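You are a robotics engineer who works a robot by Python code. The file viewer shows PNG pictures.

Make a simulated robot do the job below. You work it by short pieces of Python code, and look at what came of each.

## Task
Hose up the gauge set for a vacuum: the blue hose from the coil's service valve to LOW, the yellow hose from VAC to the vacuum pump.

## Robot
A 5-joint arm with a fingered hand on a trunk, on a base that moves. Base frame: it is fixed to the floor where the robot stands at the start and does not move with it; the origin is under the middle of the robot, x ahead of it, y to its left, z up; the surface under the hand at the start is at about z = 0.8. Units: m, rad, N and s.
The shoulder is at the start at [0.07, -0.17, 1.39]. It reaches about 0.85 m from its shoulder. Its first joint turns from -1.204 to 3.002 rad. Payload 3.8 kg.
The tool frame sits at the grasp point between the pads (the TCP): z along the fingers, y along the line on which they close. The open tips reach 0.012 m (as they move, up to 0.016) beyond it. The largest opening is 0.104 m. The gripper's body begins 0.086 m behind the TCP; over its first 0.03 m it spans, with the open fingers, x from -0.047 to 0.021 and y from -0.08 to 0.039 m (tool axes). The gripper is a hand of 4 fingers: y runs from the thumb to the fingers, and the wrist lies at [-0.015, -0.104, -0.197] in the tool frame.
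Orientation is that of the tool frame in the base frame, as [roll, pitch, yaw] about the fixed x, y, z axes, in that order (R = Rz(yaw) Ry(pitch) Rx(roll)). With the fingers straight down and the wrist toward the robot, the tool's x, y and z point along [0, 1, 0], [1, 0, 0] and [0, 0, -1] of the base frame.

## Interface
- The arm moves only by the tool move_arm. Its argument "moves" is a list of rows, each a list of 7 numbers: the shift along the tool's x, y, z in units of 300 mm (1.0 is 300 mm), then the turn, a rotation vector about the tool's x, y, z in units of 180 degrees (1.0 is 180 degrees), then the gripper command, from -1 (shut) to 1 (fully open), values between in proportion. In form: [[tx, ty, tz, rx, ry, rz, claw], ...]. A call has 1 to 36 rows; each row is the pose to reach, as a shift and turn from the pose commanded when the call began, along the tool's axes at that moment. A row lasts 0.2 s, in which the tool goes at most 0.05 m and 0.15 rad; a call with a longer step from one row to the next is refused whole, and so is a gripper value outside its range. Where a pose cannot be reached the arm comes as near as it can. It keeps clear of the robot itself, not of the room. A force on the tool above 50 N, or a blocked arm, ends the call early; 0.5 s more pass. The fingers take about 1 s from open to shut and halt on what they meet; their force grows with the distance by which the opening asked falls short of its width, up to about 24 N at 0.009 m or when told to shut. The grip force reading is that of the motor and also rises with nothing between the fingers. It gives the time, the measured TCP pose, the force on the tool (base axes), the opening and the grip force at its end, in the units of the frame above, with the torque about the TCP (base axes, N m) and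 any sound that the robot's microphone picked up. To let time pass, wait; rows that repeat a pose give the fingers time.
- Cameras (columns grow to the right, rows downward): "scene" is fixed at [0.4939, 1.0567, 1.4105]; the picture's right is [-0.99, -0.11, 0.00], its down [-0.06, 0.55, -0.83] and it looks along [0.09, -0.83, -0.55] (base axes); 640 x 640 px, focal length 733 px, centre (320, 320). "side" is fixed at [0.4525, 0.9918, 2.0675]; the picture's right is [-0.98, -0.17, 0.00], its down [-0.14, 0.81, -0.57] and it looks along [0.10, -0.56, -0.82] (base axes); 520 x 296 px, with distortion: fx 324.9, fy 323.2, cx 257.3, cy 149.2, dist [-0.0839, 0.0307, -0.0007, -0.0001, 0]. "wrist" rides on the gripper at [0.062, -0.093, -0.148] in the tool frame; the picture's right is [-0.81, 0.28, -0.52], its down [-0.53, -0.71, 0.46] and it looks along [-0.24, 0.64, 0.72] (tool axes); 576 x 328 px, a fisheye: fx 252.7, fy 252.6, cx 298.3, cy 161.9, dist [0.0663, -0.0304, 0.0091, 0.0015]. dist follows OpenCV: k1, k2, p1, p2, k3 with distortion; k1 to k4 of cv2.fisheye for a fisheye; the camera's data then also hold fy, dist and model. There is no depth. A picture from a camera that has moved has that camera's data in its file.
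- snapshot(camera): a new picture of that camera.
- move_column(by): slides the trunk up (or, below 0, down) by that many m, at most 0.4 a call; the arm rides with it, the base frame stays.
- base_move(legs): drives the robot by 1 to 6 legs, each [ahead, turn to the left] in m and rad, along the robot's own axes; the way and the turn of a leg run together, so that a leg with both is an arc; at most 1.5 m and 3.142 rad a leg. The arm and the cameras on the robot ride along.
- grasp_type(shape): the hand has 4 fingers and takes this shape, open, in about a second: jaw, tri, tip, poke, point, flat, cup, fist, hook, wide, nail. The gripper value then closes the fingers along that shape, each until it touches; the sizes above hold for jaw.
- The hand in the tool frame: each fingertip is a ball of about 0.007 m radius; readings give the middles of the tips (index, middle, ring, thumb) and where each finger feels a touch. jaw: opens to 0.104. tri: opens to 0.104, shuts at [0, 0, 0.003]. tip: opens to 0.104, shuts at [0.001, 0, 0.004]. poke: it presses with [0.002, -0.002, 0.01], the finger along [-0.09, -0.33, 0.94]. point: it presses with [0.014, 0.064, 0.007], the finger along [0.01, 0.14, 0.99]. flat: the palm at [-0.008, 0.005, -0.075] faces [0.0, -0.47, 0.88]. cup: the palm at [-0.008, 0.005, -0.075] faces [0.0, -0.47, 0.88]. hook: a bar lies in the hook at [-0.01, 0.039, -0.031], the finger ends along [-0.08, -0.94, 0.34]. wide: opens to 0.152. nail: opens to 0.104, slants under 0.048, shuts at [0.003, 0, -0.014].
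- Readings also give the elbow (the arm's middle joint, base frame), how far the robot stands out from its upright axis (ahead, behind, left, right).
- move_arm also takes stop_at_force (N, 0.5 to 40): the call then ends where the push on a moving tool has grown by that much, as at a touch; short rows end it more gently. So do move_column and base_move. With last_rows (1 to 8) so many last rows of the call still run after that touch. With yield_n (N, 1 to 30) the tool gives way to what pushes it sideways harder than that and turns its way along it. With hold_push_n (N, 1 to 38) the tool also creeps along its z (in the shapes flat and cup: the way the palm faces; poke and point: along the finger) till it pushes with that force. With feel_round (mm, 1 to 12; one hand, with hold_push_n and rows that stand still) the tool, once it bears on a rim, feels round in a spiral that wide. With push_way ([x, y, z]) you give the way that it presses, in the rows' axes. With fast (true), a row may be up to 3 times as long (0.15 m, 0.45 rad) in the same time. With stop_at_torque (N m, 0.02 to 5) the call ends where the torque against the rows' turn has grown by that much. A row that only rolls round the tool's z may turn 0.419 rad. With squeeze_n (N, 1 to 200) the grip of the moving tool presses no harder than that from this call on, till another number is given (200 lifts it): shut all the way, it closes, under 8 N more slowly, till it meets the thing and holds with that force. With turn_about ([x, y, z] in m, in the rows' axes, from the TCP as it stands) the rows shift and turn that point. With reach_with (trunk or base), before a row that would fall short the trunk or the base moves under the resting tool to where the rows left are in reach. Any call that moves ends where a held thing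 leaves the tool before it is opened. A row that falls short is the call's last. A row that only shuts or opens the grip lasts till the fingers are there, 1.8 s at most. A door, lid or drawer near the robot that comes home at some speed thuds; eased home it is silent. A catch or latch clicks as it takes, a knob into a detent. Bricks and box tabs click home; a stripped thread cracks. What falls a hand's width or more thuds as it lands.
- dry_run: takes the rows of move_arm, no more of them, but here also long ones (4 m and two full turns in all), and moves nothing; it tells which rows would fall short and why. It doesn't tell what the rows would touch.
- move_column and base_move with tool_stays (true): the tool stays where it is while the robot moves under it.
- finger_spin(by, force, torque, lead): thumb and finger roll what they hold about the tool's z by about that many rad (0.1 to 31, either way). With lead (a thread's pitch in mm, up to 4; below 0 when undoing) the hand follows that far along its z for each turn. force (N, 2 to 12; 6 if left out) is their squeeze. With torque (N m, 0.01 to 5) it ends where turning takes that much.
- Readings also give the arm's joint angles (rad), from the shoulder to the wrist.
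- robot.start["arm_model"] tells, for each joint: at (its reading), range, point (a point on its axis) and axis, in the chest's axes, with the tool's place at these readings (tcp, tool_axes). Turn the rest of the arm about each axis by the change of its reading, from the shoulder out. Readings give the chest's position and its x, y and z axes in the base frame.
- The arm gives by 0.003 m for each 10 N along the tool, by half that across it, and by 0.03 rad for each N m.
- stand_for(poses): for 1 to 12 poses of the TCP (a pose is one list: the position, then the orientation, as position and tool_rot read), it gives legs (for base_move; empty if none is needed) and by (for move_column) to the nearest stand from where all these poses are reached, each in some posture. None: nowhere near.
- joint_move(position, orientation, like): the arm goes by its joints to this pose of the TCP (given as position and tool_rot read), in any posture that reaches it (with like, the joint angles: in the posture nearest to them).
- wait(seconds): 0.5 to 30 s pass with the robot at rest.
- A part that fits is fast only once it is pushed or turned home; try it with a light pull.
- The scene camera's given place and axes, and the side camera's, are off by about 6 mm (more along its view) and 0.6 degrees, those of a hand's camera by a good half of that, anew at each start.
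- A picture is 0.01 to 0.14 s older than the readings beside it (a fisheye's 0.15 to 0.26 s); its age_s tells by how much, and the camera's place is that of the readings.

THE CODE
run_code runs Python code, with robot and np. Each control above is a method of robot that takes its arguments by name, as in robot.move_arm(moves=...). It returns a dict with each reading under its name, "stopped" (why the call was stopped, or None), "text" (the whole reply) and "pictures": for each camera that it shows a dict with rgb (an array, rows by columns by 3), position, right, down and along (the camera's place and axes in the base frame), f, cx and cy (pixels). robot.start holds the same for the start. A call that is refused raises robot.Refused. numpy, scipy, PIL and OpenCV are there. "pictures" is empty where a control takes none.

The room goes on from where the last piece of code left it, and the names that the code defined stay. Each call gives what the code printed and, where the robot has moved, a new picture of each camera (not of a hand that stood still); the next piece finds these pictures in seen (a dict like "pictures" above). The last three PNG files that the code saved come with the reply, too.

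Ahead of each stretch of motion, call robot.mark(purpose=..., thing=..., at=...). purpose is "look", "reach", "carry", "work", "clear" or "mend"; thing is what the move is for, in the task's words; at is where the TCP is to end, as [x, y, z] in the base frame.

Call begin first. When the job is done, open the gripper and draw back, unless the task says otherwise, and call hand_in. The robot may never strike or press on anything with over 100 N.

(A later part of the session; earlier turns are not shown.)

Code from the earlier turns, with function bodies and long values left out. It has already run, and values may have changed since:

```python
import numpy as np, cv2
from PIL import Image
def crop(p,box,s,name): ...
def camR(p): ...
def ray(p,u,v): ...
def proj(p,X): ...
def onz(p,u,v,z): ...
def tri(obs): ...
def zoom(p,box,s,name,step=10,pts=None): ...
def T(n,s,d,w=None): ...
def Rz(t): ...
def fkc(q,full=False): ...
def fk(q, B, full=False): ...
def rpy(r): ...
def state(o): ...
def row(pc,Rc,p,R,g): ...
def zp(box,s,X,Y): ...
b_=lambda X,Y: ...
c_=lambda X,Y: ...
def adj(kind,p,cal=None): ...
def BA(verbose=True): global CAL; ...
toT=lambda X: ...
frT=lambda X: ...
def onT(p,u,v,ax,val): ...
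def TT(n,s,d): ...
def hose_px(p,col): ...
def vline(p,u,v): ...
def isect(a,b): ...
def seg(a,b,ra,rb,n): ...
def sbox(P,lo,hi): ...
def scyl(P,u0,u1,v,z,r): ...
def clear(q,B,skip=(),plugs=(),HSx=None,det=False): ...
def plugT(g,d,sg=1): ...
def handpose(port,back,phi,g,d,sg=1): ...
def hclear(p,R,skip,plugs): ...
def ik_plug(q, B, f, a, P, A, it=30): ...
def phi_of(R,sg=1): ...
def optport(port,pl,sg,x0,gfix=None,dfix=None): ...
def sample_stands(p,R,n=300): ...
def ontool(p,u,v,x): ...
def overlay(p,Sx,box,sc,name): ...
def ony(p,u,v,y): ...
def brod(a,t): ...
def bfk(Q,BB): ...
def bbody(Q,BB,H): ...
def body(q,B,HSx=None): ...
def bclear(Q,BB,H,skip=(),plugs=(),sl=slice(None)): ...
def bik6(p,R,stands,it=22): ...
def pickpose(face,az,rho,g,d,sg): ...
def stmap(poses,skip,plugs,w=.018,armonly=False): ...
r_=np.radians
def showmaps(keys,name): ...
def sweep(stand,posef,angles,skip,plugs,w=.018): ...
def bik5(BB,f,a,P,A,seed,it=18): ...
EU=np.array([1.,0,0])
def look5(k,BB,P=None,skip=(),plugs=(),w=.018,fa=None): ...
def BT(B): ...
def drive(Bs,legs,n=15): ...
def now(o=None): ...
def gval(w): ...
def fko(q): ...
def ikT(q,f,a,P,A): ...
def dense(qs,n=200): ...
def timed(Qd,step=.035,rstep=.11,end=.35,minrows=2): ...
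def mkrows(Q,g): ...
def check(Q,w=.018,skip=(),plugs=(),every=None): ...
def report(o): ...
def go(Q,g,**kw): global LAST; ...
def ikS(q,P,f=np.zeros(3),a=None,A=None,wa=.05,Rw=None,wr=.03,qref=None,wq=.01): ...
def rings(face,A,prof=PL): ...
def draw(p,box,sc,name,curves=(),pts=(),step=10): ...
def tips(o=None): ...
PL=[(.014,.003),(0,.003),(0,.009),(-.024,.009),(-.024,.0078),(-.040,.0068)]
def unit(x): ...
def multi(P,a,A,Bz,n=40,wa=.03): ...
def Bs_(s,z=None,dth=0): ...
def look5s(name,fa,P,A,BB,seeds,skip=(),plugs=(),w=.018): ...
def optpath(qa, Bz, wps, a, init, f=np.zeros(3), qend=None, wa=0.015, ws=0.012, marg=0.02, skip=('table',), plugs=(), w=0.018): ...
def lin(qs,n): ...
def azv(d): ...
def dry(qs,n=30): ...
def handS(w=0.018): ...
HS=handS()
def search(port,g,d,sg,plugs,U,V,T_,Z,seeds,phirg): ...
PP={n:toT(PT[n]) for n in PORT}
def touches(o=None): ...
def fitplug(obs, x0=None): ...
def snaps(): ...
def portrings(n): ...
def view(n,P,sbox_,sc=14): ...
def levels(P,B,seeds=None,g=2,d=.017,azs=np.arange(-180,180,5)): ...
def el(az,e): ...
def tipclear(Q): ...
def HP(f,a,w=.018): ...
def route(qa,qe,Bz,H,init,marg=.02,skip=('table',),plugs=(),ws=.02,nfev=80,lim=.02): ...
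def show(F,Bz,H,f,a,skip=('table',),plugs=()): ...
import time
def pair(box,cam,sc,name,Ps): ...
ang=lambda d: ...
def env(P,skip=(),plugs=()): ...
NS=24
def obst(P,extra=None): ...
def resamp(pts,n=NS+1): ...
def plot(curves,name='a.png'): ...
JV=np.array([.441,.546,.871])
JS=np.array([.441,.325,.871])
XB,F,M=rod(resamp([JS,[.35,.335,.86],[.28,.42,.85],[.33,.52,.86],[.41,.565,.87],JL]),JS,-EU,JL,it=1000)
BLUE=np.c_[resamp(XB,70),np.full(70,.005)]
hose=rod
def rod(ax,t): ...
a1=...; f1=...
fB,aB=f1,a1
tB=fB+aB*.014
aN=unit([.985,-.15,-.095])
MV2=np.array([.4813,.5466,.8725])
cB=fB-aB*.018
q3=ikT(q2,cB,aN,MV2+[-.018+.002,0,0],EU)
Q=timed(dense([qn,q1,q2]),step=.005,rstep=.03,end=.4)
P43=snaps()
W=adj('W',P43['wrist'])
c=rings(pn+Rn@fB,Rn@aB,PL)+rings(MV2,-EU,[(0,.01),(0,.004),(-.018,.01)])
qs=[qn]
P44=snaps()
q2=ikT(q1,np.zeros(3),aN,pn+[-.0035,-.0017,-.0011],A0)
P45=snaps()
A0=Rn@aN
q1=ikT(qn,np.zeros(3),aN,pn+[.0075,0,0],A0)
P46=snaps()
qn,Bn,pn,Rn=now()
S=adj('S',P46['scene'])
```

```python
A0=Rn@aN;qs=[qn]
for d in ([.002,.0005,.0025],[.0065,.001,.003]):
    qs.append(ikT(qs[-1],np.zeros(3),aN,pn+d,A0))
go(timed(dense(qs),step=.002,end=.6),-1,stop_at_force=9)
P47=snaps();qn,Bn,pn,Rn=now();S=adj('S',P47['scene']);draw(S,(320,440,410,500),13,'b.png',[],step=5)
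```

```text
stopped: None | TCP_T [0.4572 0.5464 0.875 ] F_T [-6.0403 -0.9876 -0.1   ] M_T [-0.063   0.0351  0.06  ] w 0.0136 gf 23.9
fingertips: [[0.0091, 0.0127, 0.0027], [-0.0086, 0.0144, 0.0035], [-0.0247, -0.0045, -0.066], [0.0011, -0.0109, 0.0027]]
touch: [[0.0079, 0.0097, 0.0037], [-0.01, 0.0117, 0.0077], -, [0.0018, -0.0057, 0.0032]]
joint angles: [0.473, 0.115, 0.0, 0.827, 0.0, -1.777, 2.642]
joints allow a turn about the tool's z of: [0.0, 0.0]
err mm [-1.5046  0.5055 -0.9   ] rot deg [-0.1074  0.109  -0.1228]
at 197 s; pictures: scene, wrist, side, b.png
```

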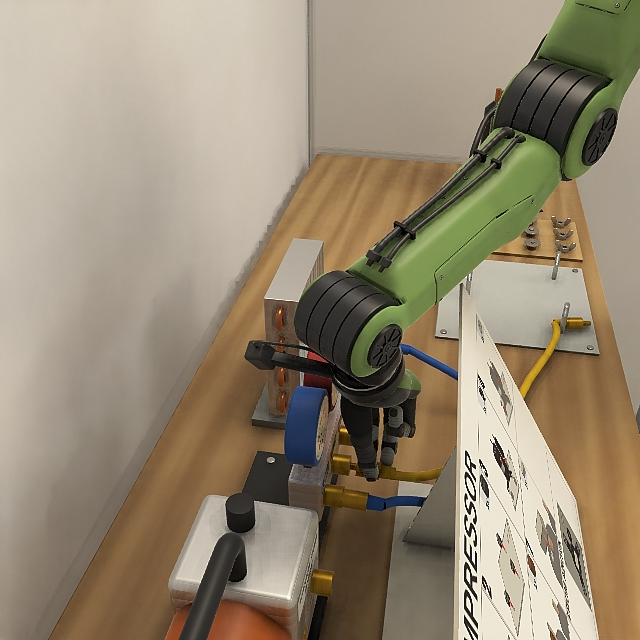

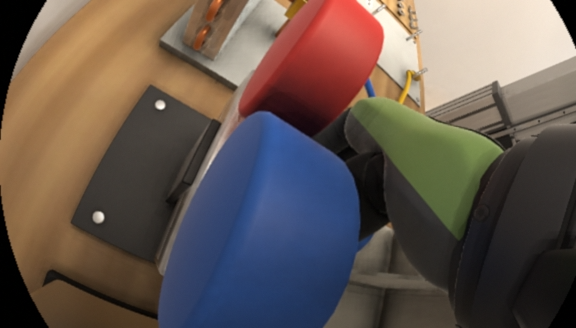

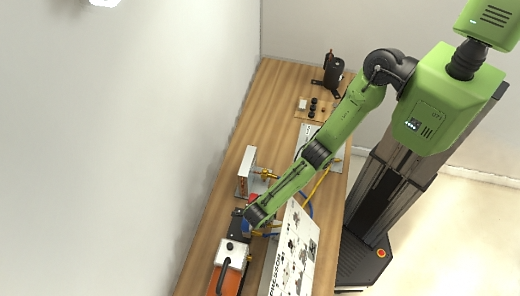

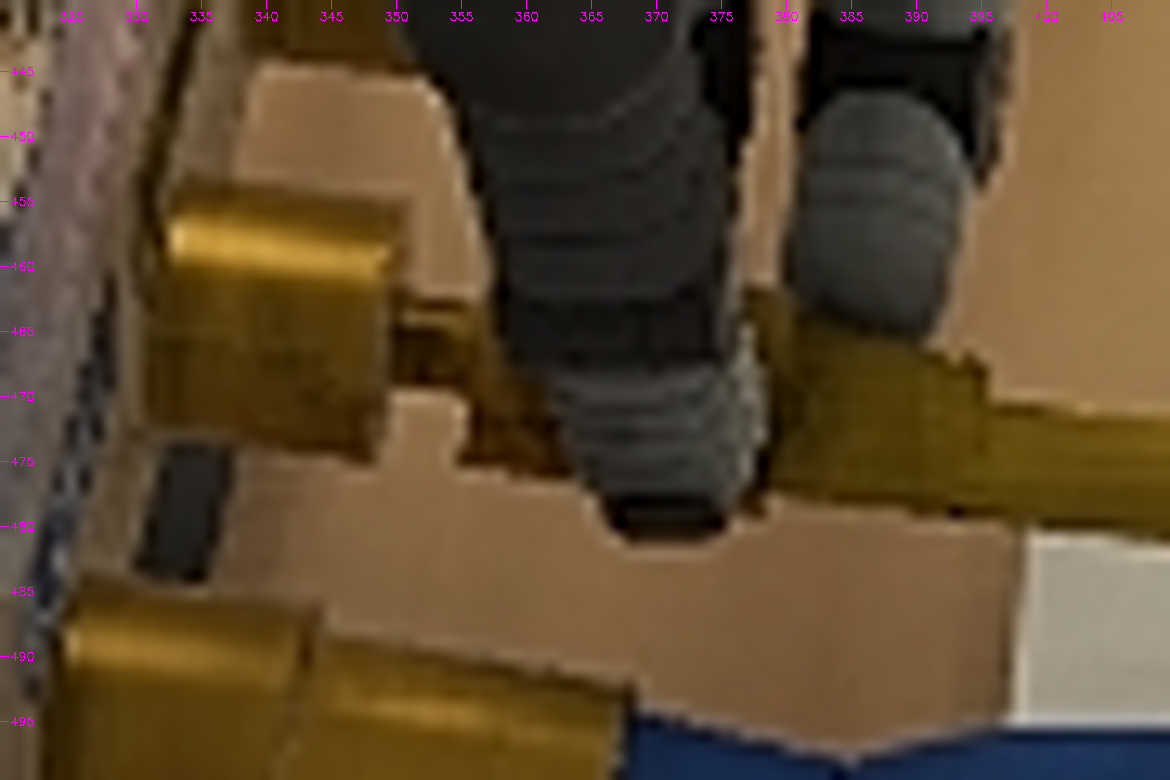

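```python
A0=Rn@aN;qs=[qn]
for d in ([.004,.0005,.0015],[.013,.002,.0025]):
    qs.append(ikT(qs[-1],np.zeros(3),aN,pn+d,A0))
go(timed(dense(qs),step=.0022,end=.6),-1,stop_at_force=15)
P48=snaps();qn,Bn,pn,Rn=now();S=adj('S',P48['scene']);draw(S,(320,440,410,500),13,'b.png',[],step=5);zoom(P48['scene'],(230,300,430,480),6,'a.png')
```

```text
stopped: None | TCP_T [0.4652 0.5464 0.877 ] F_T [-12.5858  -4.4236   3.5   ] M_T [-0.0447  0.0566  0.05  ] w 0.0135 gf 24.0
fingertips: [[0.0088, 0.0141, 0.0028], [-0.0099, 0.014, 0.0027], [-0.0247, -0.0045, -0.066], [-0.0008, -0.0099, 0.0011]]
touch: [[0.0076, 0.0097, 0.0038], [-0.0098, 0.011, 0.0077], -, [0.0, -0.0045, 0.0022]]
joint angles: [0.513, 0.126, 0.0, 0.759, 0.0, -1.759, 2.632]
joints allow a turn about the tool's z of: [0.0, 0.0]
heard: snap
err mm [-5.0692 -2.064  -0.5002] rot deg [-0.0126  0.2227  0.0486]
at 198 s; pictures: scene, wrist, side, b.png, a.png
```

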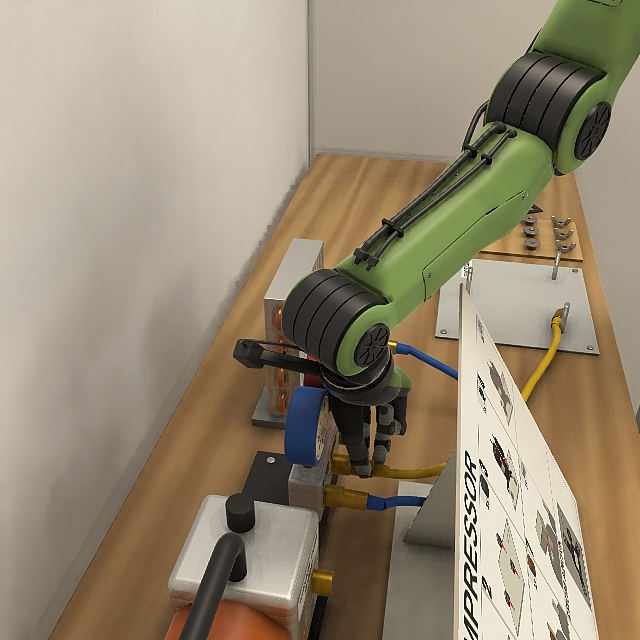

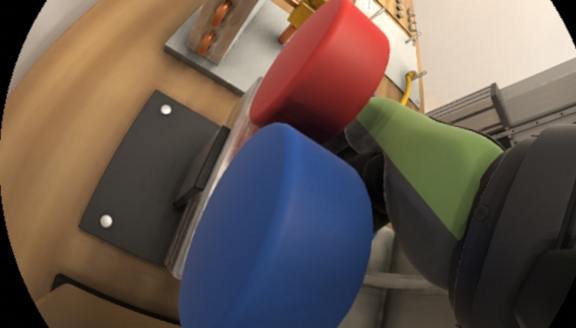

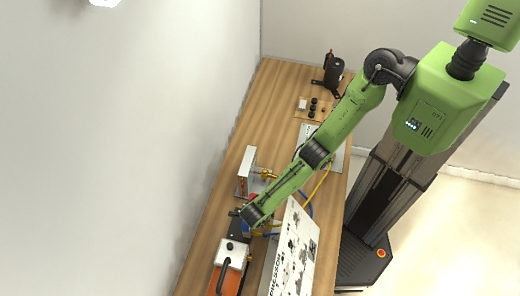

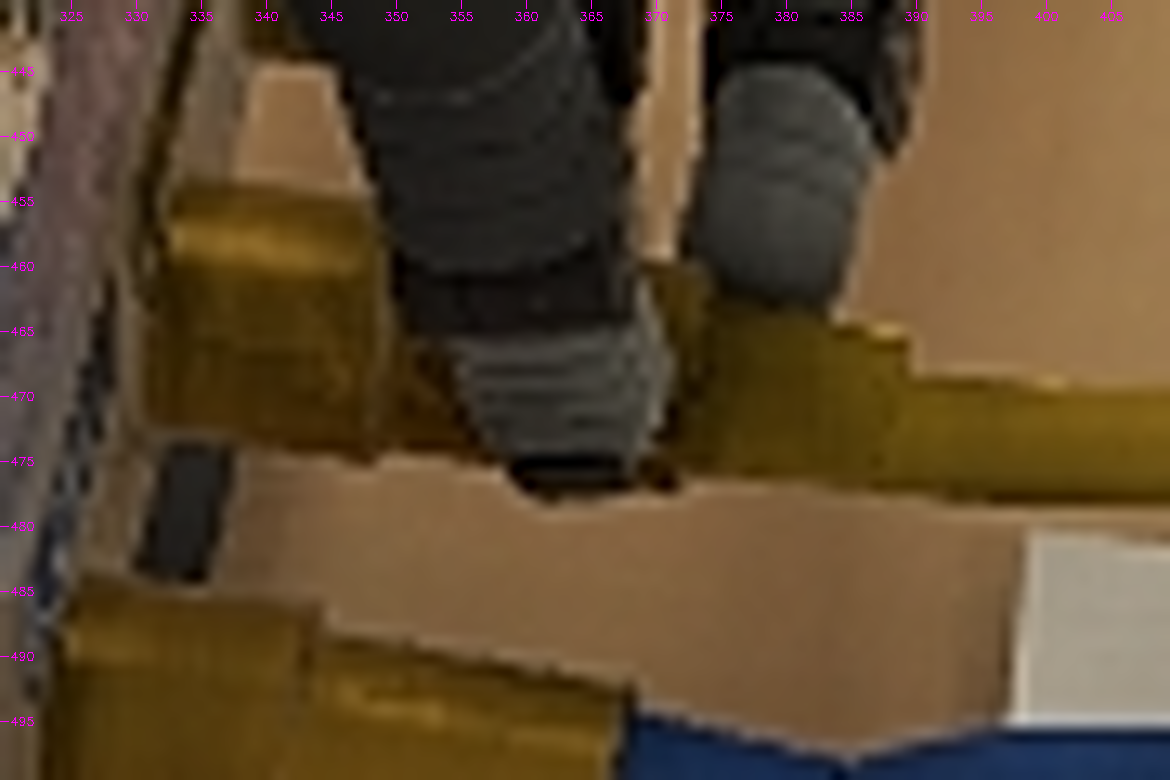

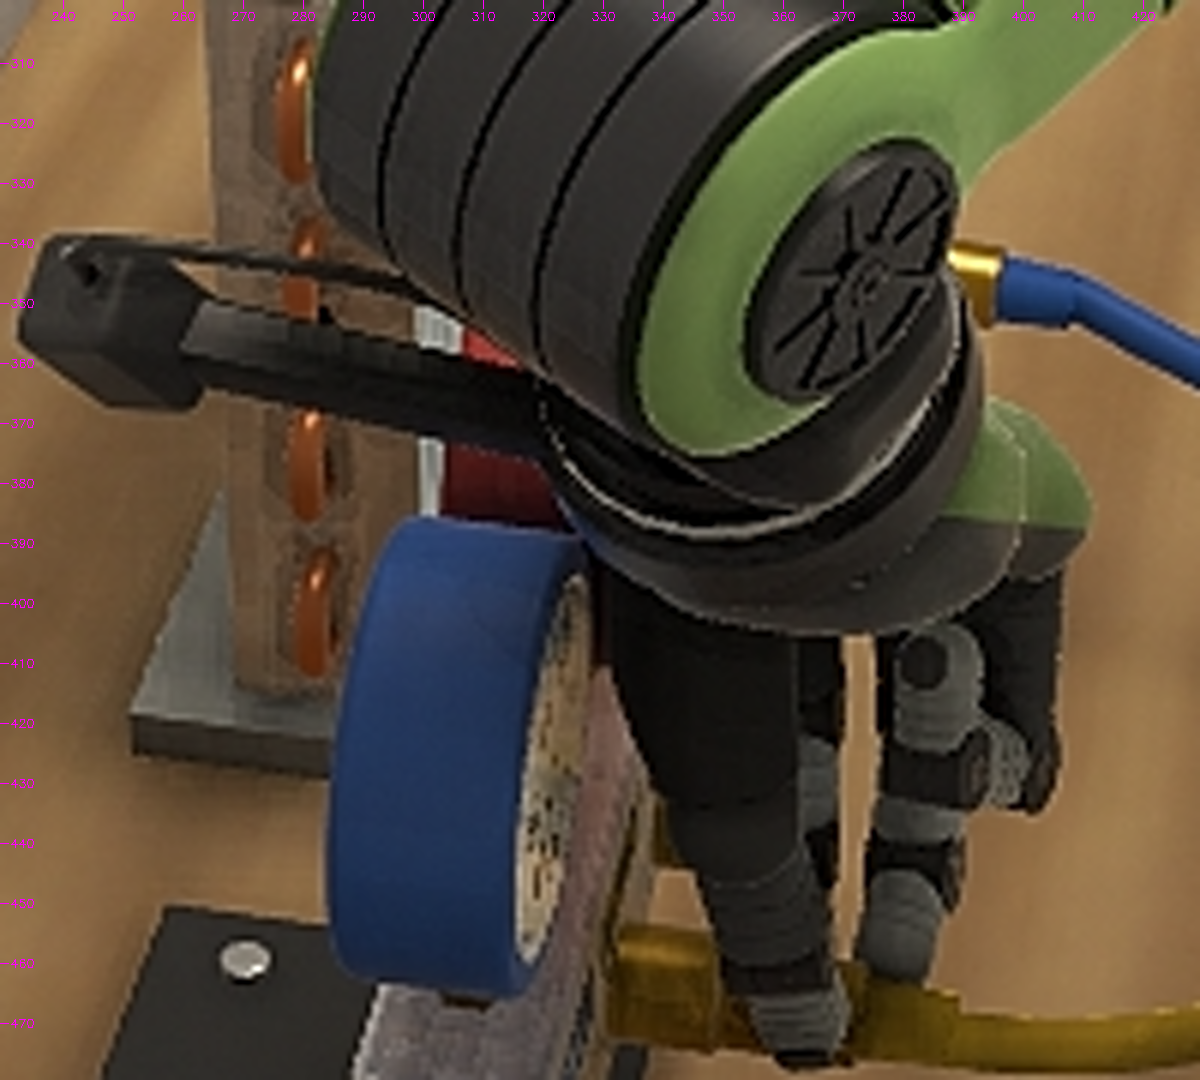

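```python
q1=ikT(qn,np.zeros(3),aN,pn+[-.013,-.002,-.0005],Rn@aN)
robot.mark(purpose='work',thing='yellow hose: light pull on the VAC plug',at=[float(x) for x in frT(pn-EU*.003)])
Q=timed(dense([qn,q1]),step=.003,rstep=.02);Q=np.vstack([Q,Q[-1:]]);go(Q,-1)
P49=snaps();qn,Bn,pn,Rn=now();S=adj('S',P49['scene']);draw(S,(320,440,410,500),10,'b.png',[],step=5);pair((520,285,605,410),'scene',8,'a.png',[P47,P49]);zoom(P49['side'],(295,140,355,220),12,'c.png',5)
```

```text
stopped: None | TCP_T [0.4626 0.5454 0.879 ] F_T [ 2.3694 -2.0165  2.5   ] M_T [-0.0574 -0.0347  0.13  ] w 0.0138 gf 24.0
fingertips: [[0.0086, 0.0136, 0.0035], [-0.0081, 0.0134, 0.0021], [-0.0247, -0.0045, -0.066], [0.0022, -0.0103, 0.0009]]
touch: [[0.0067, 0.0086, 0.0051], [-0.0088, 0.0097, 0.0079], -, [0.0025, -0.0061, 0.0044]]
joint angles: [0.476, 0.122, 0.0, 0.834, 0.0, -1.784, 2.642]
joints allow a turn about the tool's z of: [0.0, 0.0]
err mm [10.3736  0.9868  2.4991] rot deg [ 0.1087 -0.522  -0.2348]
at 200 s; pictures: scene, wrist, side, t.png, a.png, c.png
```

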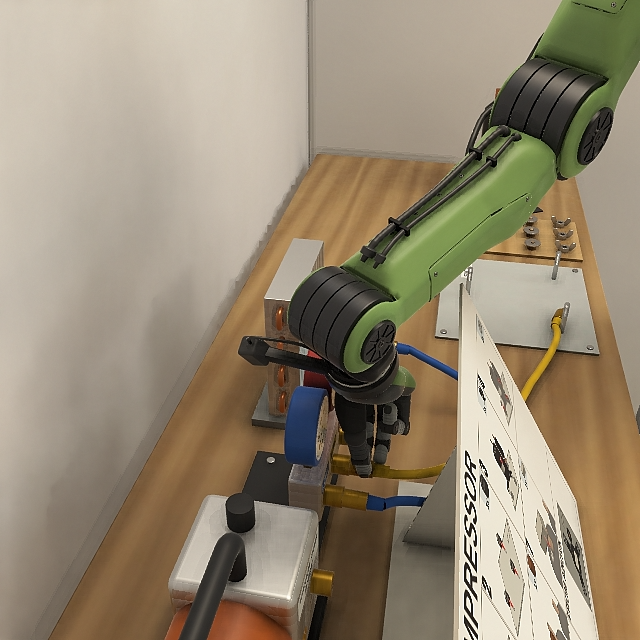

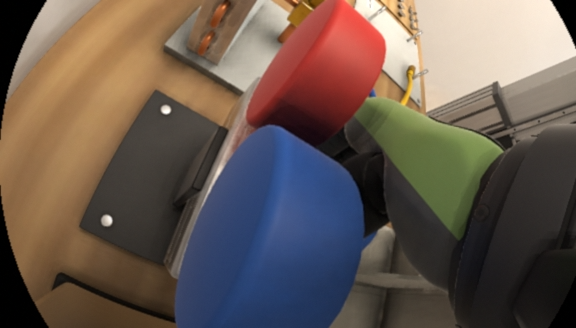

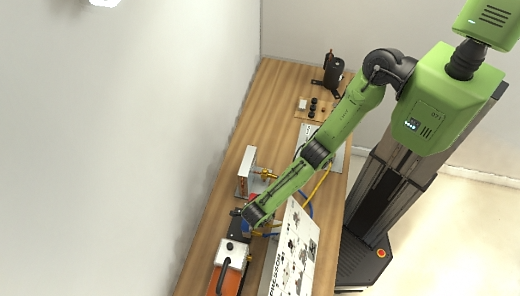

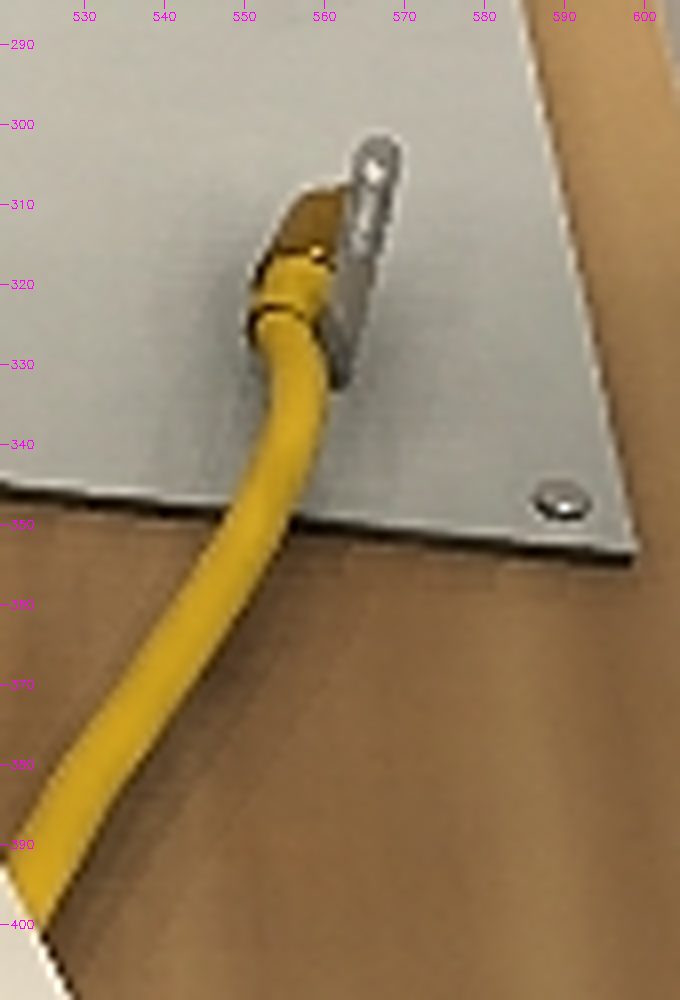

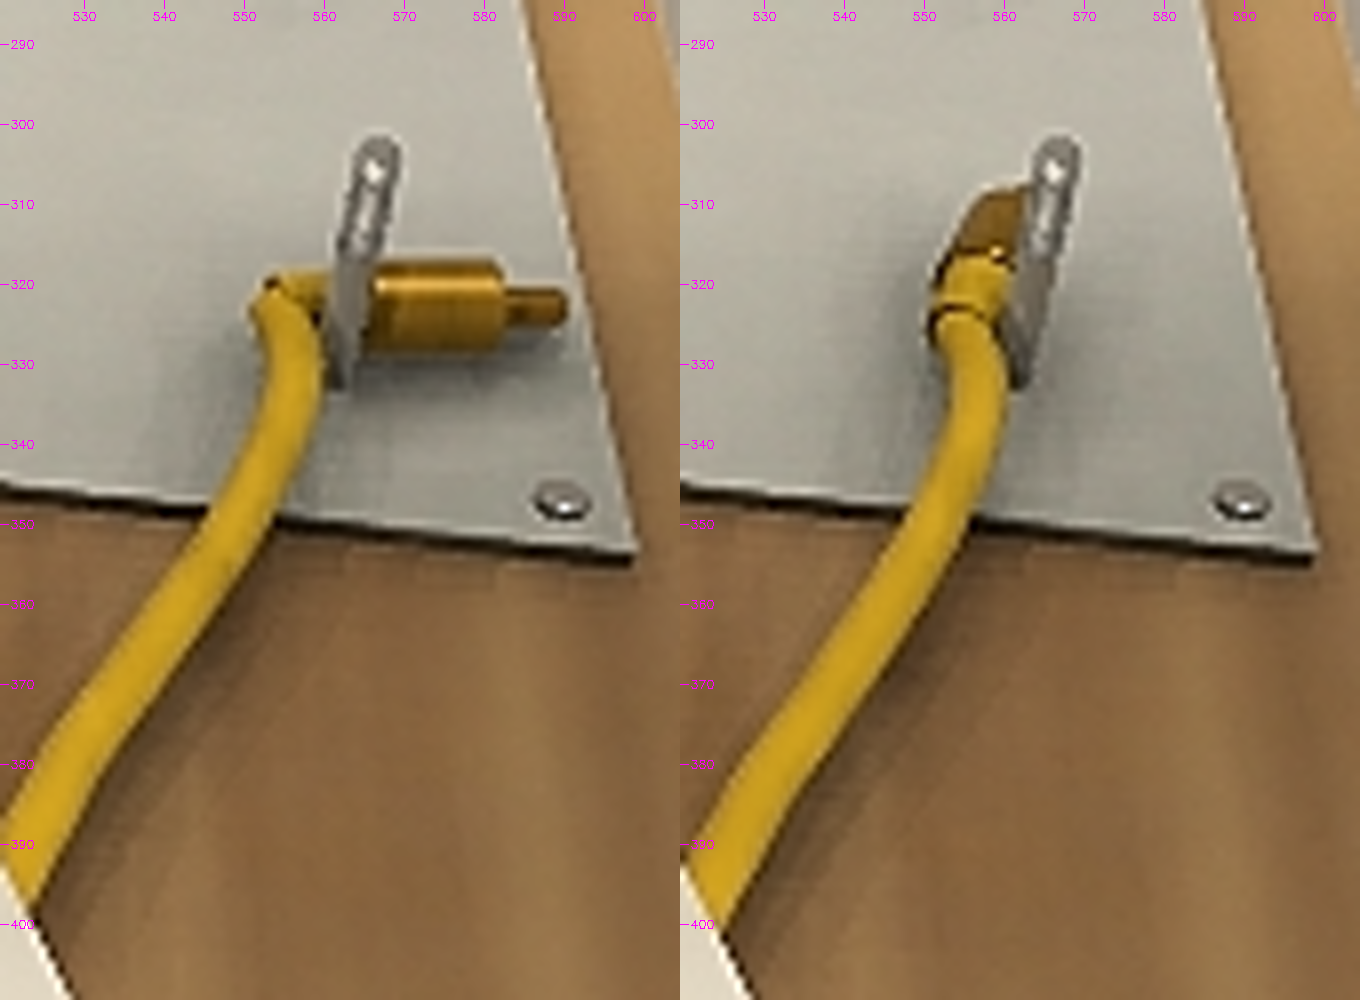

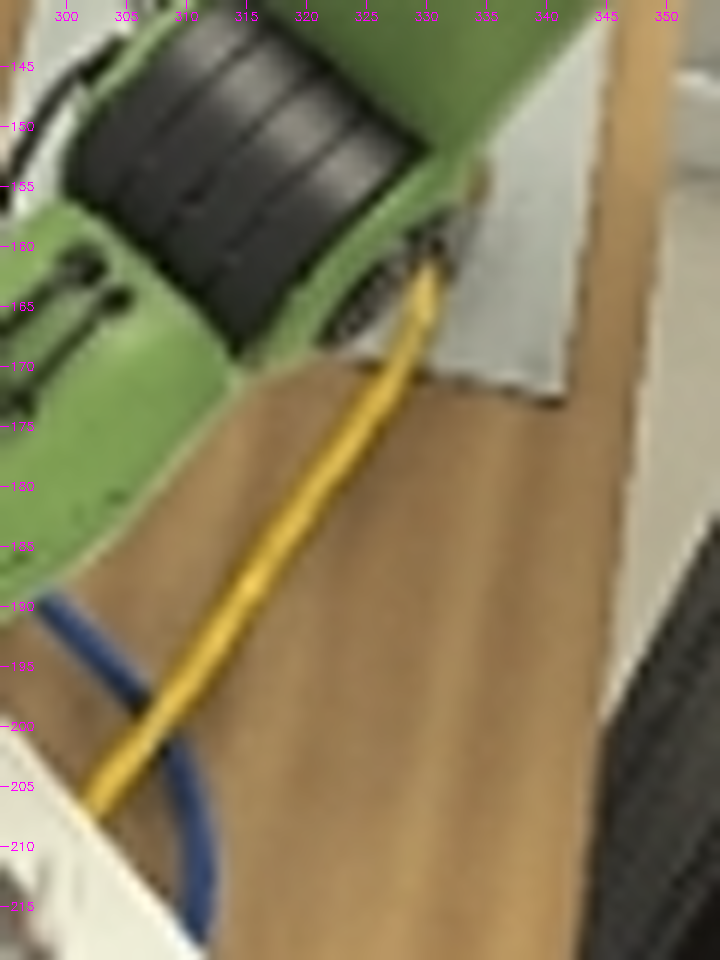

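```python
S=adj('S',P49['scene'])
print('stud',onT(S,561.5,331.5,2,.805),'J',onT(S,555.3,325.5,2,.813),'rear',onT(S,556,321,2,.814),'face',onT(S,559.5,313,2,.814))
for Jx in ([.427,.598,.905],[.427,.591,.891],[.425,.591,.872]):
    X_,F,M=hose(XB,JS,-EU,np.array(Jx),it=1500);print('blue at',Jx,{k:np.round(v,2) for k,v in F.items()})
JD=onT(S,555.3,325.5,2,.813)
X0,F,M=hose(resamp([JV,[.37,.525,.87],[.32,.44,.865],[.28,.3,.83],[.25,.2,.815],JD]),JV,-EU,JD,{'blue':BLUE},it=1500);print({k:np.round(v,2) for k,v in F.items()})
def sweep(X,path,n=3):
    out=[]
    for Pj in resamp(path,n*len(path))[1:]:
        X=X+np.linspace(0,1,NS+1)[:,None]**2*(Pj-X[-1]);X,F,M=hose(X,JV,-EU,Pj,{'blue':BLUE},it=500);out.append(X)
        print(np.round(Pj,3),'dir',np.round(unit(X[-2]-X[-1]),2),{k:np.round(v,2).tolist() for k,v in F.items() if k in('board','gus','g1','g2','mani')},'M',round(np.linalg.norm(M),3))
    return out
t0=time.time();print('LOW');L1=sweep(X0,[JD,[.33,.2,.9],[.43,.3,.94],[.44,.45,.92],[.43,.58,.915],[.42,.69,.9],[.417,.691,.871]],2)
print('HIGH');L2=sweep(X0,[JD,[.33,.2,.95],[.47,.33,1.1],[.51,.5,1.17],[.51,.68,1.13],[.47,.70,1.02],[.43,.695,.94],[.417,.691,.871]],2);print(time.time()-t0)
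plot([(X,(255,0,0)) for X in L1[3::2]]+[(XB,(0,0,255))],'a.png');plot([(X,(230,160,0)) for X in L2[4::2]]+[(XB,(0,0,255))],'b.png')
```

```text
stud [0.2284 0.1499 0.805 ] J [0.2384 0.1479 0.813 ] rear [0.2368 0.137  0.814 ] face [0.2302 0.1136 0.814 ]
blue at [0.427, 0.598, 0.905] {'gus': array([-0.54,  0.49, -0.16])}
blue at [0.427, 0.591, 0.891] {'gus': array([-0.05,  0.93, -0.01])}
blue at [0.425, 0.591, 0.872] {'gus': array([-0.15,  1.43, -0.03])}
{'blue': array([ 0.03, -0.01, -0.06])}
LOW
[0.275 0.164 0.854] dir [-0.05  0.99 -0.15] {} M 0.04
[0.311 0.187 0.887] dir [-0.32  0.89 -0.31] {} M 0.029
[0.35  0.214 0.91 ] dir [-0.55  0.73 -0.42] {} M 0.024
[0.396 0.249 0.929] dir [-0.74  0.48 -0.47] {} M 0.022
[0.428 0.29  0.94 ] dir [-0.85  0.22 -0.48] {} M 0.02
[0.435 0.338 0.937] dir [-0.88 -0.03 -0.47] {} M 0.02
[0.439 0.393 0.927] dir [-0.84 -0.32 -0.44] {} M 0.022
[0.44  0.449 0.92 ] dir [-0.72 -0.59 -0.36] {} M 0.025
[0.437 0.504 0.918] dir [-0.55 -0.82 -0.17] {} M 0.027
[0.432 0.558 0.916] dir [-0.53 -0.67  0.53] {'board': [-0.02, 0.04, 0.01]} M 0.033
[0.427 0.618 0.913] dir [-0.21 -0.69  0.69] {'board': [-0.14, 0.1, 0.08]} M 0.034
[0.422 0.679 0.906] dir [-0.17 -0.68  0.71] {'board': [-0.11, 0.48, 0.06]} M 0.05
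[0.417 0.691 0.871] dir [-0.2  -0.71  0.68] {'board': [2.45, 0.99, -1.45], 'gus': [-1.71, 1.86, -0.51]} M 0.061
HIGH
[0.275 0.166 0.873] dir [-0.06  0.98 -0.2 ] {} M 0.039
[0.313 0.189 0.928] dir [-0.32  0.86 -0.4 ] {} M 0.029
[0.354 0.217 0.978] dir [-0.51  0.68 -0.52] {} M 0.026
[0.401 0.251 1.026] dir [-0.67  0.48 -0.57] {} M 0.025
[0.444 0.291 1.069] dir [-0.77  0.3  -0.56] {} M 0.026
[0.473 0.338 1.105] dir [-0.83  0.17 -0.53] {} M 0.027
[0.494 0.398 1.14 ] dir [-0.86  0.05 -0.5 ] {'board': [-0.01, 0.01, 0.0]} M 0.029
[0.508 0.467 1.166] dir [-0.84 -0.16 -0.52] {'board': [-0.11, 0.06, 0.06]} M 0.034
[0.51  0.539 1.168] dir [-0.78 -0.41 -0.46] {'board': [-0.1, 0.17, 0.06]} M 0.039
[0.51  0.622 1.155] dir [-0.8  -0.54 -0.25] {'board': [-0.77, -0.02, 0.45]} M 0.036
[0.51  0.678 1.132] dir [-0.82 -0.56 -0.09] {'board': [-1.05, -0.02, 0.62]} M 0.026
[0.493 0.695 1.077] dir [-0.7  -0.7   0.16] {'board': [-0.88, -0.02, 0.51]} M 0.039
[0.462 0.7   1.004] dir [-0.53 -0.78  0.32] {'board': [-1.11, -0.03, 0.65]} M 0.042
[0.43  0.695 0.941] dir [-0.44 -0.74  0.5 ] {'board': [-0.65, 0.72, 0.37], 'gus': [0.28, -0.33, -0.16]} M 0.056
[0.417 0.691 0.871] dir [-0.54 -0.6   0.59] {'board': [-0.32, 0.67, 0.18]} M 0.064
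50.59526228904724
at 200 s; pictures: a.png, b.png
```

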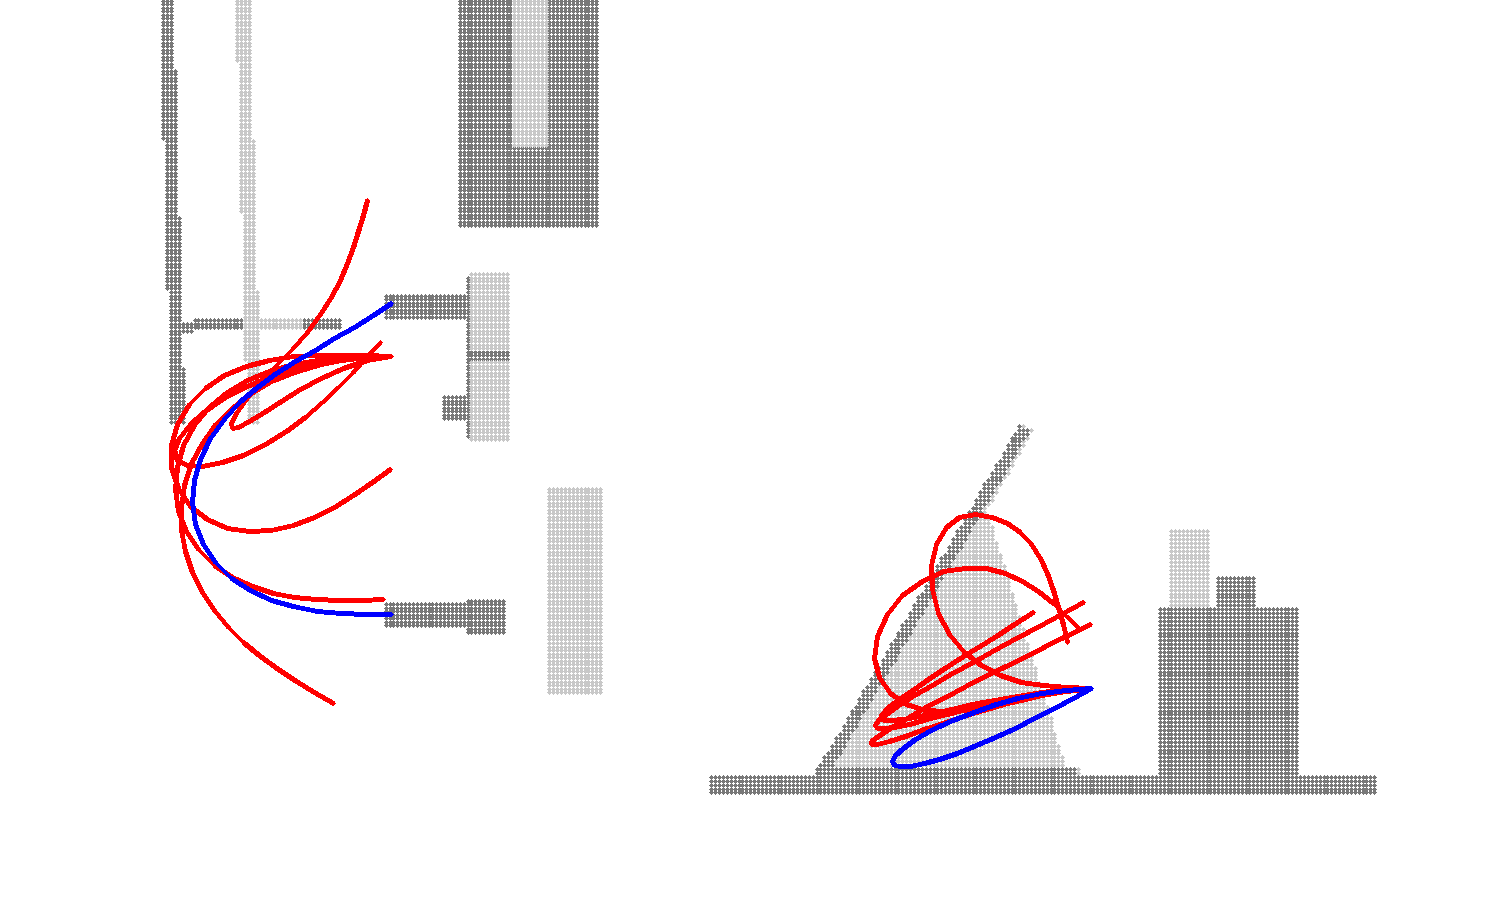

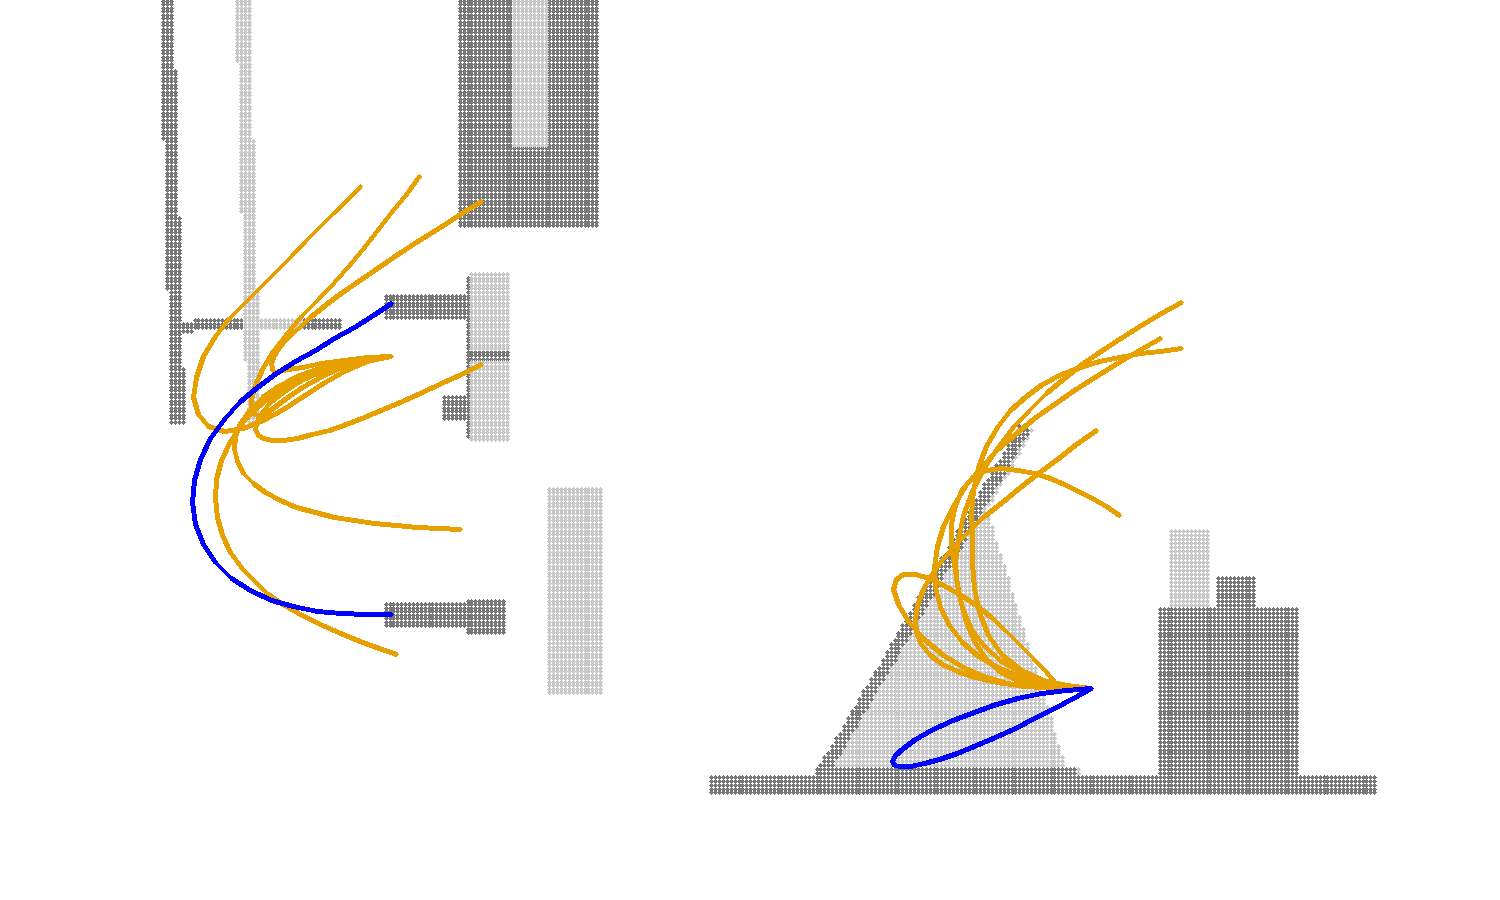

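```python
PP0={k:v.copy() for k,v in PP.items()};PP['pump']=np.array([.4731,.6916,.8715])
JD=np.array([.2384,.146,.814]);PLG=('valve','LOW','VAC')
for g in (3,6):
    out=search('pump',g,.016,1,PLG,np.arange(-.12,.07,.02),np.arange(.3,.7,.02),np.arange(.5,1.3,.1),[1.478],[[.4,.22,.9,-1.7,2.5]],(5,40))
    out=[o for o in out if o[5]>.04];out.sort(key=lambda o:-o[0]);print('gamma',g,len(out))
    f,a=plugT(r_(2),.016,1)
    for o in out[:22]:
        rr=[]
        for az in (-20,-10,0):
            Q,ok,roll,sv=bik5(np.array([o[1]]),f,a,JD+azv(az)*.04,azv(az),[-.8,.5,1.2,-1.2,2.5],30);rr.append(round(roll[0],1) if ok[0] else None)
        f2,a2=plugT(r_(g),.016,1)
        print(round(o[0],4),np.round(o[1],2),np.round(o[2],2),'phi %.1f %.1f sv %.3f'%o[3:],[c[:2] for c in clear(o[2],o[1],('pump',),(),HS,True)[:2]],'| pick',rr,np.round(Q[0],2))
```

```text
91, 'board')] | pick [np.float64(-31.2), np.float64(-21.8), np.float64(-12.4)] [-0.64  0.47  1.32 -1.43  2.6 ]
0.0085 [-0.12  0.54  1.48  0.7 ] [ 0.58  0.14  0.67 -1.39  2.16] phi 27.0 27.2 sv 0.048 [(0.0165, 'pumpb'), (0.0183, 'board')] | pick [np.float64(-21.1), np.float64(-16.0), np.float64(-10.6)] [-0.49  0.58  1.14 -1.26  2.38]
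0.0085 [-0.08  0.46  1.48  0.8 ] [ 0.55  0.09  0.74 -1.42  2.29] phi 28.5 29.2 sv 0.051 [(0.0166, 'pumpb'), (0.0188, 'board')] | pick [np.float64(-24.1), np.float64(-15.5), np.float64(-7.7)] [-0.62  0.49  1.38 -1.4   2.52]
0.0085 [-0.06  0.44  1.48  0.9 ] [ 0.5   0.13  0.81 -1.5   2.37] phi 25.0 25.8 sv 0.056 [(0.0162, 'pumpb'), (0.0187, 'board')] | pick [np.float64(-30.2), np.float64(-19.2), np.float64(-9.1)] [-0.68  0.44  1.41 -1.43  2.62]
0.0083 [-0.02  0.36  1.48  1.  ] [ 0.56  0.08  0.72 -1.45  2.49] phi 26.7 27.9 sv 0.043 [(0.0164, 'pumpb'), (0.0207, 'g2')] | pick [np.float64(-31.9), np.float64(-15.0), np.float64(-2.0)] [-0.75  0.33  1.58 -1.45  2.71]
0.0083 [-0.06  0.42  1.48  0.8 ] [ 0.56  0.04  0.71 -1.37  2.32] phi 32.1 33.1 sv 0.048 [(0.0168, 'pumpb'), (0.0192, 'board')] | pick [np.float64(-20.6), np.float64(-10.9), np.float64(-2.9)] [-0.65  0.44  1.49 -1.41  2.53]
0.0083 [-0.1   0.5   1.48  0.8 ] [ 0.54  0.15  0.74 -1.45  2.25] phi 25.0 25.4 sv 0.053 [(0.0162, 'pumpb'), (0.0183, 'board')] | pick [np.float64(-26.2), np.float64(-19.0), np.float64(-11.7)] [-0.58  0.53  1.25 -1.35  2.5 ]
0.0083 [0.   0.38 1.48 1.  ] [ 0.43  0.08  0.94 -1.55  2.5 ] phi 26.5 28.0 sv 0.058 [(0.0164, 'pumpb'), (0.0184, 'board')] | pick [np.float64(-32.6), np.float64(-14.4), np.float64(-0.5)] [-0.82  0.32  1.59 -1.37  2.73]
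0.0083 [-0.02  0.38  1.48  1.  ] [ 0.5   0.1   0.81 -1.51  2.49] phi 25.1 26.3 sv 0.051 [(0.0162, 'pumpb'), (0.0209, 'board')] | pick [np.float64(-33.7), np.float64(-17.3), np.float64(-3.9)] [-0.77  0.34  1.55 -1.44  2.71]
0.0082 [0.   0.36 1.48 1.  ] [ 0.48  0.06  0.86 -1.49  2.51] phi 28.0 29.5 sv 0.052 [(0.0166, 'pumpb'), (0.0205, 'g2')] | pick [np.float64(-30.5), np.float64(-12.0), np.float64(1.4)] [-0.81  0.3   1.62 -1.38  2.72]
0.0082 [-0.04  0.38  1.48  1.  ] [ 0.58  0.12  0.67 -1.46  2.47] phi 24.2 25.0 sv 0.041 [(0.0161, 'pumpb'), (0.0212, 'g2')] | pick [np.float64(-34.3), np.float64(-19.6), np.float64(-6.9)] [-0.71  0.36  1.51 -1.49  2.7 ]
0.0081 [-0.1   0.48  1.48  0.9 ] [ 0.57  0.2   0.67 -1.47  2.32] phi 21.0 21.2 sv 0.046 [(0.0155, 'pumpb'), (0.0196, 'board')] | pick [np.float64(-31.5), np.float64(-23.8), np.float64(-15.1)] [-0.6   0.5   1.23 -1.41  2.58]
0.0081 [-0.02  0.4   1.48  1.  ] [ 0.45  0.12  0.89 -1.56  2.48] phi 23.6 24.7 sv 0.057 [(0.016, 'pumpb'), (0.0194, 'board')] | pick [np.float64(-35.3), np.float64(-19.4), np.float64(-5.7)] [-0.78  0.35  1.52 -1.42  2.72]
0.008 [0.   0.34 1.48 1.  ] [ 0.54  0.05  0.76 -1.43  2.52] phi 29.5 31.0 sv 0.045 [(0.0167, 'pumpb'), (0.0203, 'g2')] | pick [np.float64(-28.2), np.float64(-9.5), np.float64(3.3)] [-0.8   0.29  1.65 -1.39  2.71]
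0.008 [-0.1   0.5   1.48  0.7 ] [ 0.57  0.08  0.7  -1.38  2.19] phi 30.1 30.7 sv 0.049 [(0.0167, 'pumpb'), (0.0182, 'board')] | pick [np.float64(-19.8), np.float64(-13.4), np.float64(-7.4)] [-0.54  0.54  1.29 -1.33  2.4 ]
gamma 6 587
0.0149 [-0.02  0.38  1.48  0.9 ] [ 0.57  0.03  0.71 -1.44  2.39] phi 28.8 30.0 sv 0.043 [(0.0149, 'pumpb'), (0.0165, 'g2')] | pick [np.float64(-23.3), np.float64(-9.5), np.float64(0.8)] [-0.75  0.36  1.59 -1.39  2.63]
0.0147 [0.02 0.34 1.48 1.  ] [ 0.54  0.02  0.76 -1.49  2.5 ] phi 27.6 29.3 sv 0.042 [(0.0147, 'pumpb'), (0.0168, 'g2')] | pick [np.float64(-25.7), np.float64(-5.6), np.float64(7.0)] [-0.85  0.27  1.68 -1.3   2.72]
0.0146 [0.   0.36 1.48 0.9 ] [ 0.54 -0.01  0.75 -1.43  2.41] phi 31.5 33.0 sv 0.045 [(0.0152, 'pumpb'), (0.0158, 'g2')] | pick [np.float64(-19.0), np.float64(-4.4), np.float64(5.5)] [-0.79  0.32  1.65 -1.34  2.63]
0.0145 [0.02 0.36 1.48 1.  ] [ 0.48  0.04  0.86 -1.54  2.49] phi 26.3 27.9 sv 0.050 [(0.0145, 'pumpb'), (0.017, 'g2')] | pick [np.float64(-28.4), np.float64(-8.3), np.float64(5.1)] [-0.87  0.28  1.65 -1.29  2.73]
0.0143 [-0.04  0.42  1.48  0.9 ] [ 0.54  0.09  0.75 -1.51  2.36] phi 25.1 25.9 sv 0.048 [(0.0143, 'pumpb'), (0.0173, 'g2')] | pick [np.float64(-28.3), np.float64(-15.9), np.float64(-5.3)] [-0.72  0.41  1.49 -1.41  2.63]
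0.0142 [0.   0.36 1.48 1.  ] [ 0.56  0.06  0.72 -1.5   2.48] phi 24.9 26.1 sv 0.041 [(0.0142, 'pumpb'), (0.0174, 'g2')] | pick [np.float64(-30.5), np.float64(-12.0), np.float64(1.4)] [-0.81  0.3   1.62 -1.38  2.72]
0.0141 [-0.02  0.4   1.48  0.9 ] [ 0.51  0.05  0.81 -1.5   2.39] phi 27.5 28.7 sv 0.051 [(0.0147, 'pumpb'), (0.0168, 'g2')] | pick [np.float64(-25.4), np.float64(-11.8), np.float64(-1.1)] [-0.77  0.38  1.57 -1.38  2.64]
0.014 [-0.1   0.5   1.48  0.8 ] [ 0.61  0.15  0.61 -1.44  2.21] phi 23.6 23.7 sv 0.040 [(0.014, 'pumpb'), (0.0178, 'g2')] | pick [np.float64(-26.2), np.float64(-19.0), np.float64(-11.7)] [-0.58  0.53  1.25 -1.35  2.5 ]
0.014 [0.   0.38 1.48 1.  ] [ 0.5   0.08  0.82 -1.57  2.47] phi 23.4 24.7 sv 0.049 [(0.014, 'pumpb'), (0.0178, 'g2')] | pick [np.float64(-32.6), np.float64(-14.4), np.float64(-0.5)] [-0.82  0.32  1.59 -1.37  2.73]
0.014 [0.02 0.38 1.48 1.  ] [ 0.43  0.06  0.94 -1.6   2.49] phi 24.9 26.5 sv 0.056 [(0.0142, 'pumpb'), (0.0174, 'g2')] | pick [np.float64(-30.8), np.float64(-10.8), np.float64(3.2)] [-0.88  0.3   1.62 -1.28  2.74]
0.0139 [-0.06  0.44  1.48  0.8 ] [ 0.58  0.06  0.69 -1.43  2.28] phi 28.6 29.4 sv 0.044 [(0.0148, 'pumpb'), (0.0166, 'g2')] | pick [np.float64(-22.3), np.float64(-12.7), np.float64(-4.6)] [-0.66  0.46  1.46 -1.39  2.53]
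0.0139 [-0.06  0.44  1.48  0.9 ] [ 0.57  0.13  0.69 -1.5   2.34] phi 22.9 23.5 sv 0.045 [(0.0139, 'pumpb'), (0.018, 'g2')] | pick [np.float64(-30.2), np.float64(-19.2), np.float64(-9.1)] [-0.68  0.44  1.41 -1.43  2.62]
0.0137 [0.   0.4  1.48 1.  ] [ 0.45  0.09  0.9  -1.62  2.47] phi 21.9 23.2 sv 0.055 [(0.0137, 'pumpb'), (0.0184, 'g2')] | pick [np.float64(-34.4), np.float64(-16.6), np.float64(-2.3)] [-0.84  0.33  1.56 -1.35  2.73]
0.0136 [-0.02  0.4   1.48  1.  ] [ 0.52  0.12  0.77 -1.57  2.45] phi 20.9 21.8 sv 0.047 [(0.0136, 'pumpb'), (0.0189, 'g2')] | pick [np.float64(-35.3), np.float64(-19.4), np.float64(-5.7)] [-0.78  0.35  1.52 -1.42  2.72]
0.0133 [0.   0.38 1.48 0.9 ] [ 0.49  0.01  0.85 -1.49  2.41] phi 30.2 31.7 sv 0.053 [(0.0151, 'pumpb'), (0.0161, 'g2')] | pick [np.float64(-21.6), np.float64(-6.9), np.float64(3.6)] [-0.81  0.34  1.63 -1.33  2.64]
0.0133 [0.02 0.34 1.48 0.9 ] [ 0.52 -0.04  0.79 -1.4   2.43] phi 34.3 36.1 sv 0.047 [(0.0153, 'g2'), (0.0153, 'pumpb')] | pick [np.float64(-13.3), np.float64(1.4), np.float64(10.4)] [-0.83  0.28  1.7  -1.27  2.63]
0.0133 [-0.08  0.48  1.48  0.8 ] [ 0.57  0.12  0.7  -1.47  2.24] phi 25.2 25.7 sv 0.048 [(0.0143, 'pumpb'), (0.0173, 'g2')] | pick [np.float64(-25.4), np.float64(-17.1), np.float64(-9.2)] [-0.62  0.5   1.34 -1.37  2.52]
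0.0133 [-0.02  0.42  1.48  1.  ] [ 0.47  0.13  0.85 -1.63  2.44] phi 19.3 20.2 sv 0.054 [(0.0133, 'pumpb'), (0.0196, 'g2')] | pick [np.float64(-36.8), np.float64(-21.3), np.float64(-7.4)] [-0.79  0.36  1.49 -1.4   2.73]
0.0131 [-0.06  0.46  1.48  0.9 ] [ 0.52  0.15  0.77 -1.55  2.33] phi 21.4 22.0 sv 0.052 [(0.0137, 'pumpb'), (0.0186, 'g2')] | pick [np.float64(-31.4), np.float64(-20.8), np.float64(-10.6)] [-0.69  0.45  1.37 -1.4   2.62]
0.0131 [-0.04  0.44  1.48  0.9 ] [ 0.49  0.11  0.83 -1.56  2.36] phi 23.6 24.5 sv 0.056 [(0.014, 'pumpb'), (0.0178, 'g2')] | pick [np.float64(-29.9), np.float64(-17.7), np.float64(-7.0)] [-0.74  0.42  1.46 -1.39  2.64]
0.0131 [-0.08  0.48  1.48  0.9 ] [ 0.55  0.18  0.7  -1.54  2.3 ] phi 19.5 19.8 sv 0.048 [(0.0133, 'pumpb'), (0.0195, 'g2')] | pick [np.float64(-32.2), np.float64(-23.2), np.float64(-13.7)] [-0.65  0.48  1.28 -1.4   2.6 ]
0.013 [-0.04  0.42  1.48  1.  ] [ 0.55  0.15  0.71 -1.57  2.42] phi 18.6 19.2 sv 0.045 [(0.013, 'pumpb'), (0.02, 'g2')] | pick [np.float64(-37.0), np.float64(-23.3), np.float64(-10.3)] [-0.73  0.38  1.44 -1.45  2.71]
at 200 s; pictures: none, as the robot has not moved
```

```python
P50=snaps()
for k in P50: Image.fromarray(P50[k]['rgb']).save(k+'.png')
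print(now())
```

```text
(array([ 0.476,  0.122,  0.834, -1.784,  2.642]), array([0.0198, 0.2836, 1.4774, 1.0455]), array([0.4626, 0.5454, 0.879 ]), array([[ 0.9833, -0.1563, -0.0933],
       [-0.1363, -0.9718,  0.1923],
       [-0.1207, -0.1763, -0.9769]]))
at 200 s; pictures: scene.png, wrist.png, side.png
```

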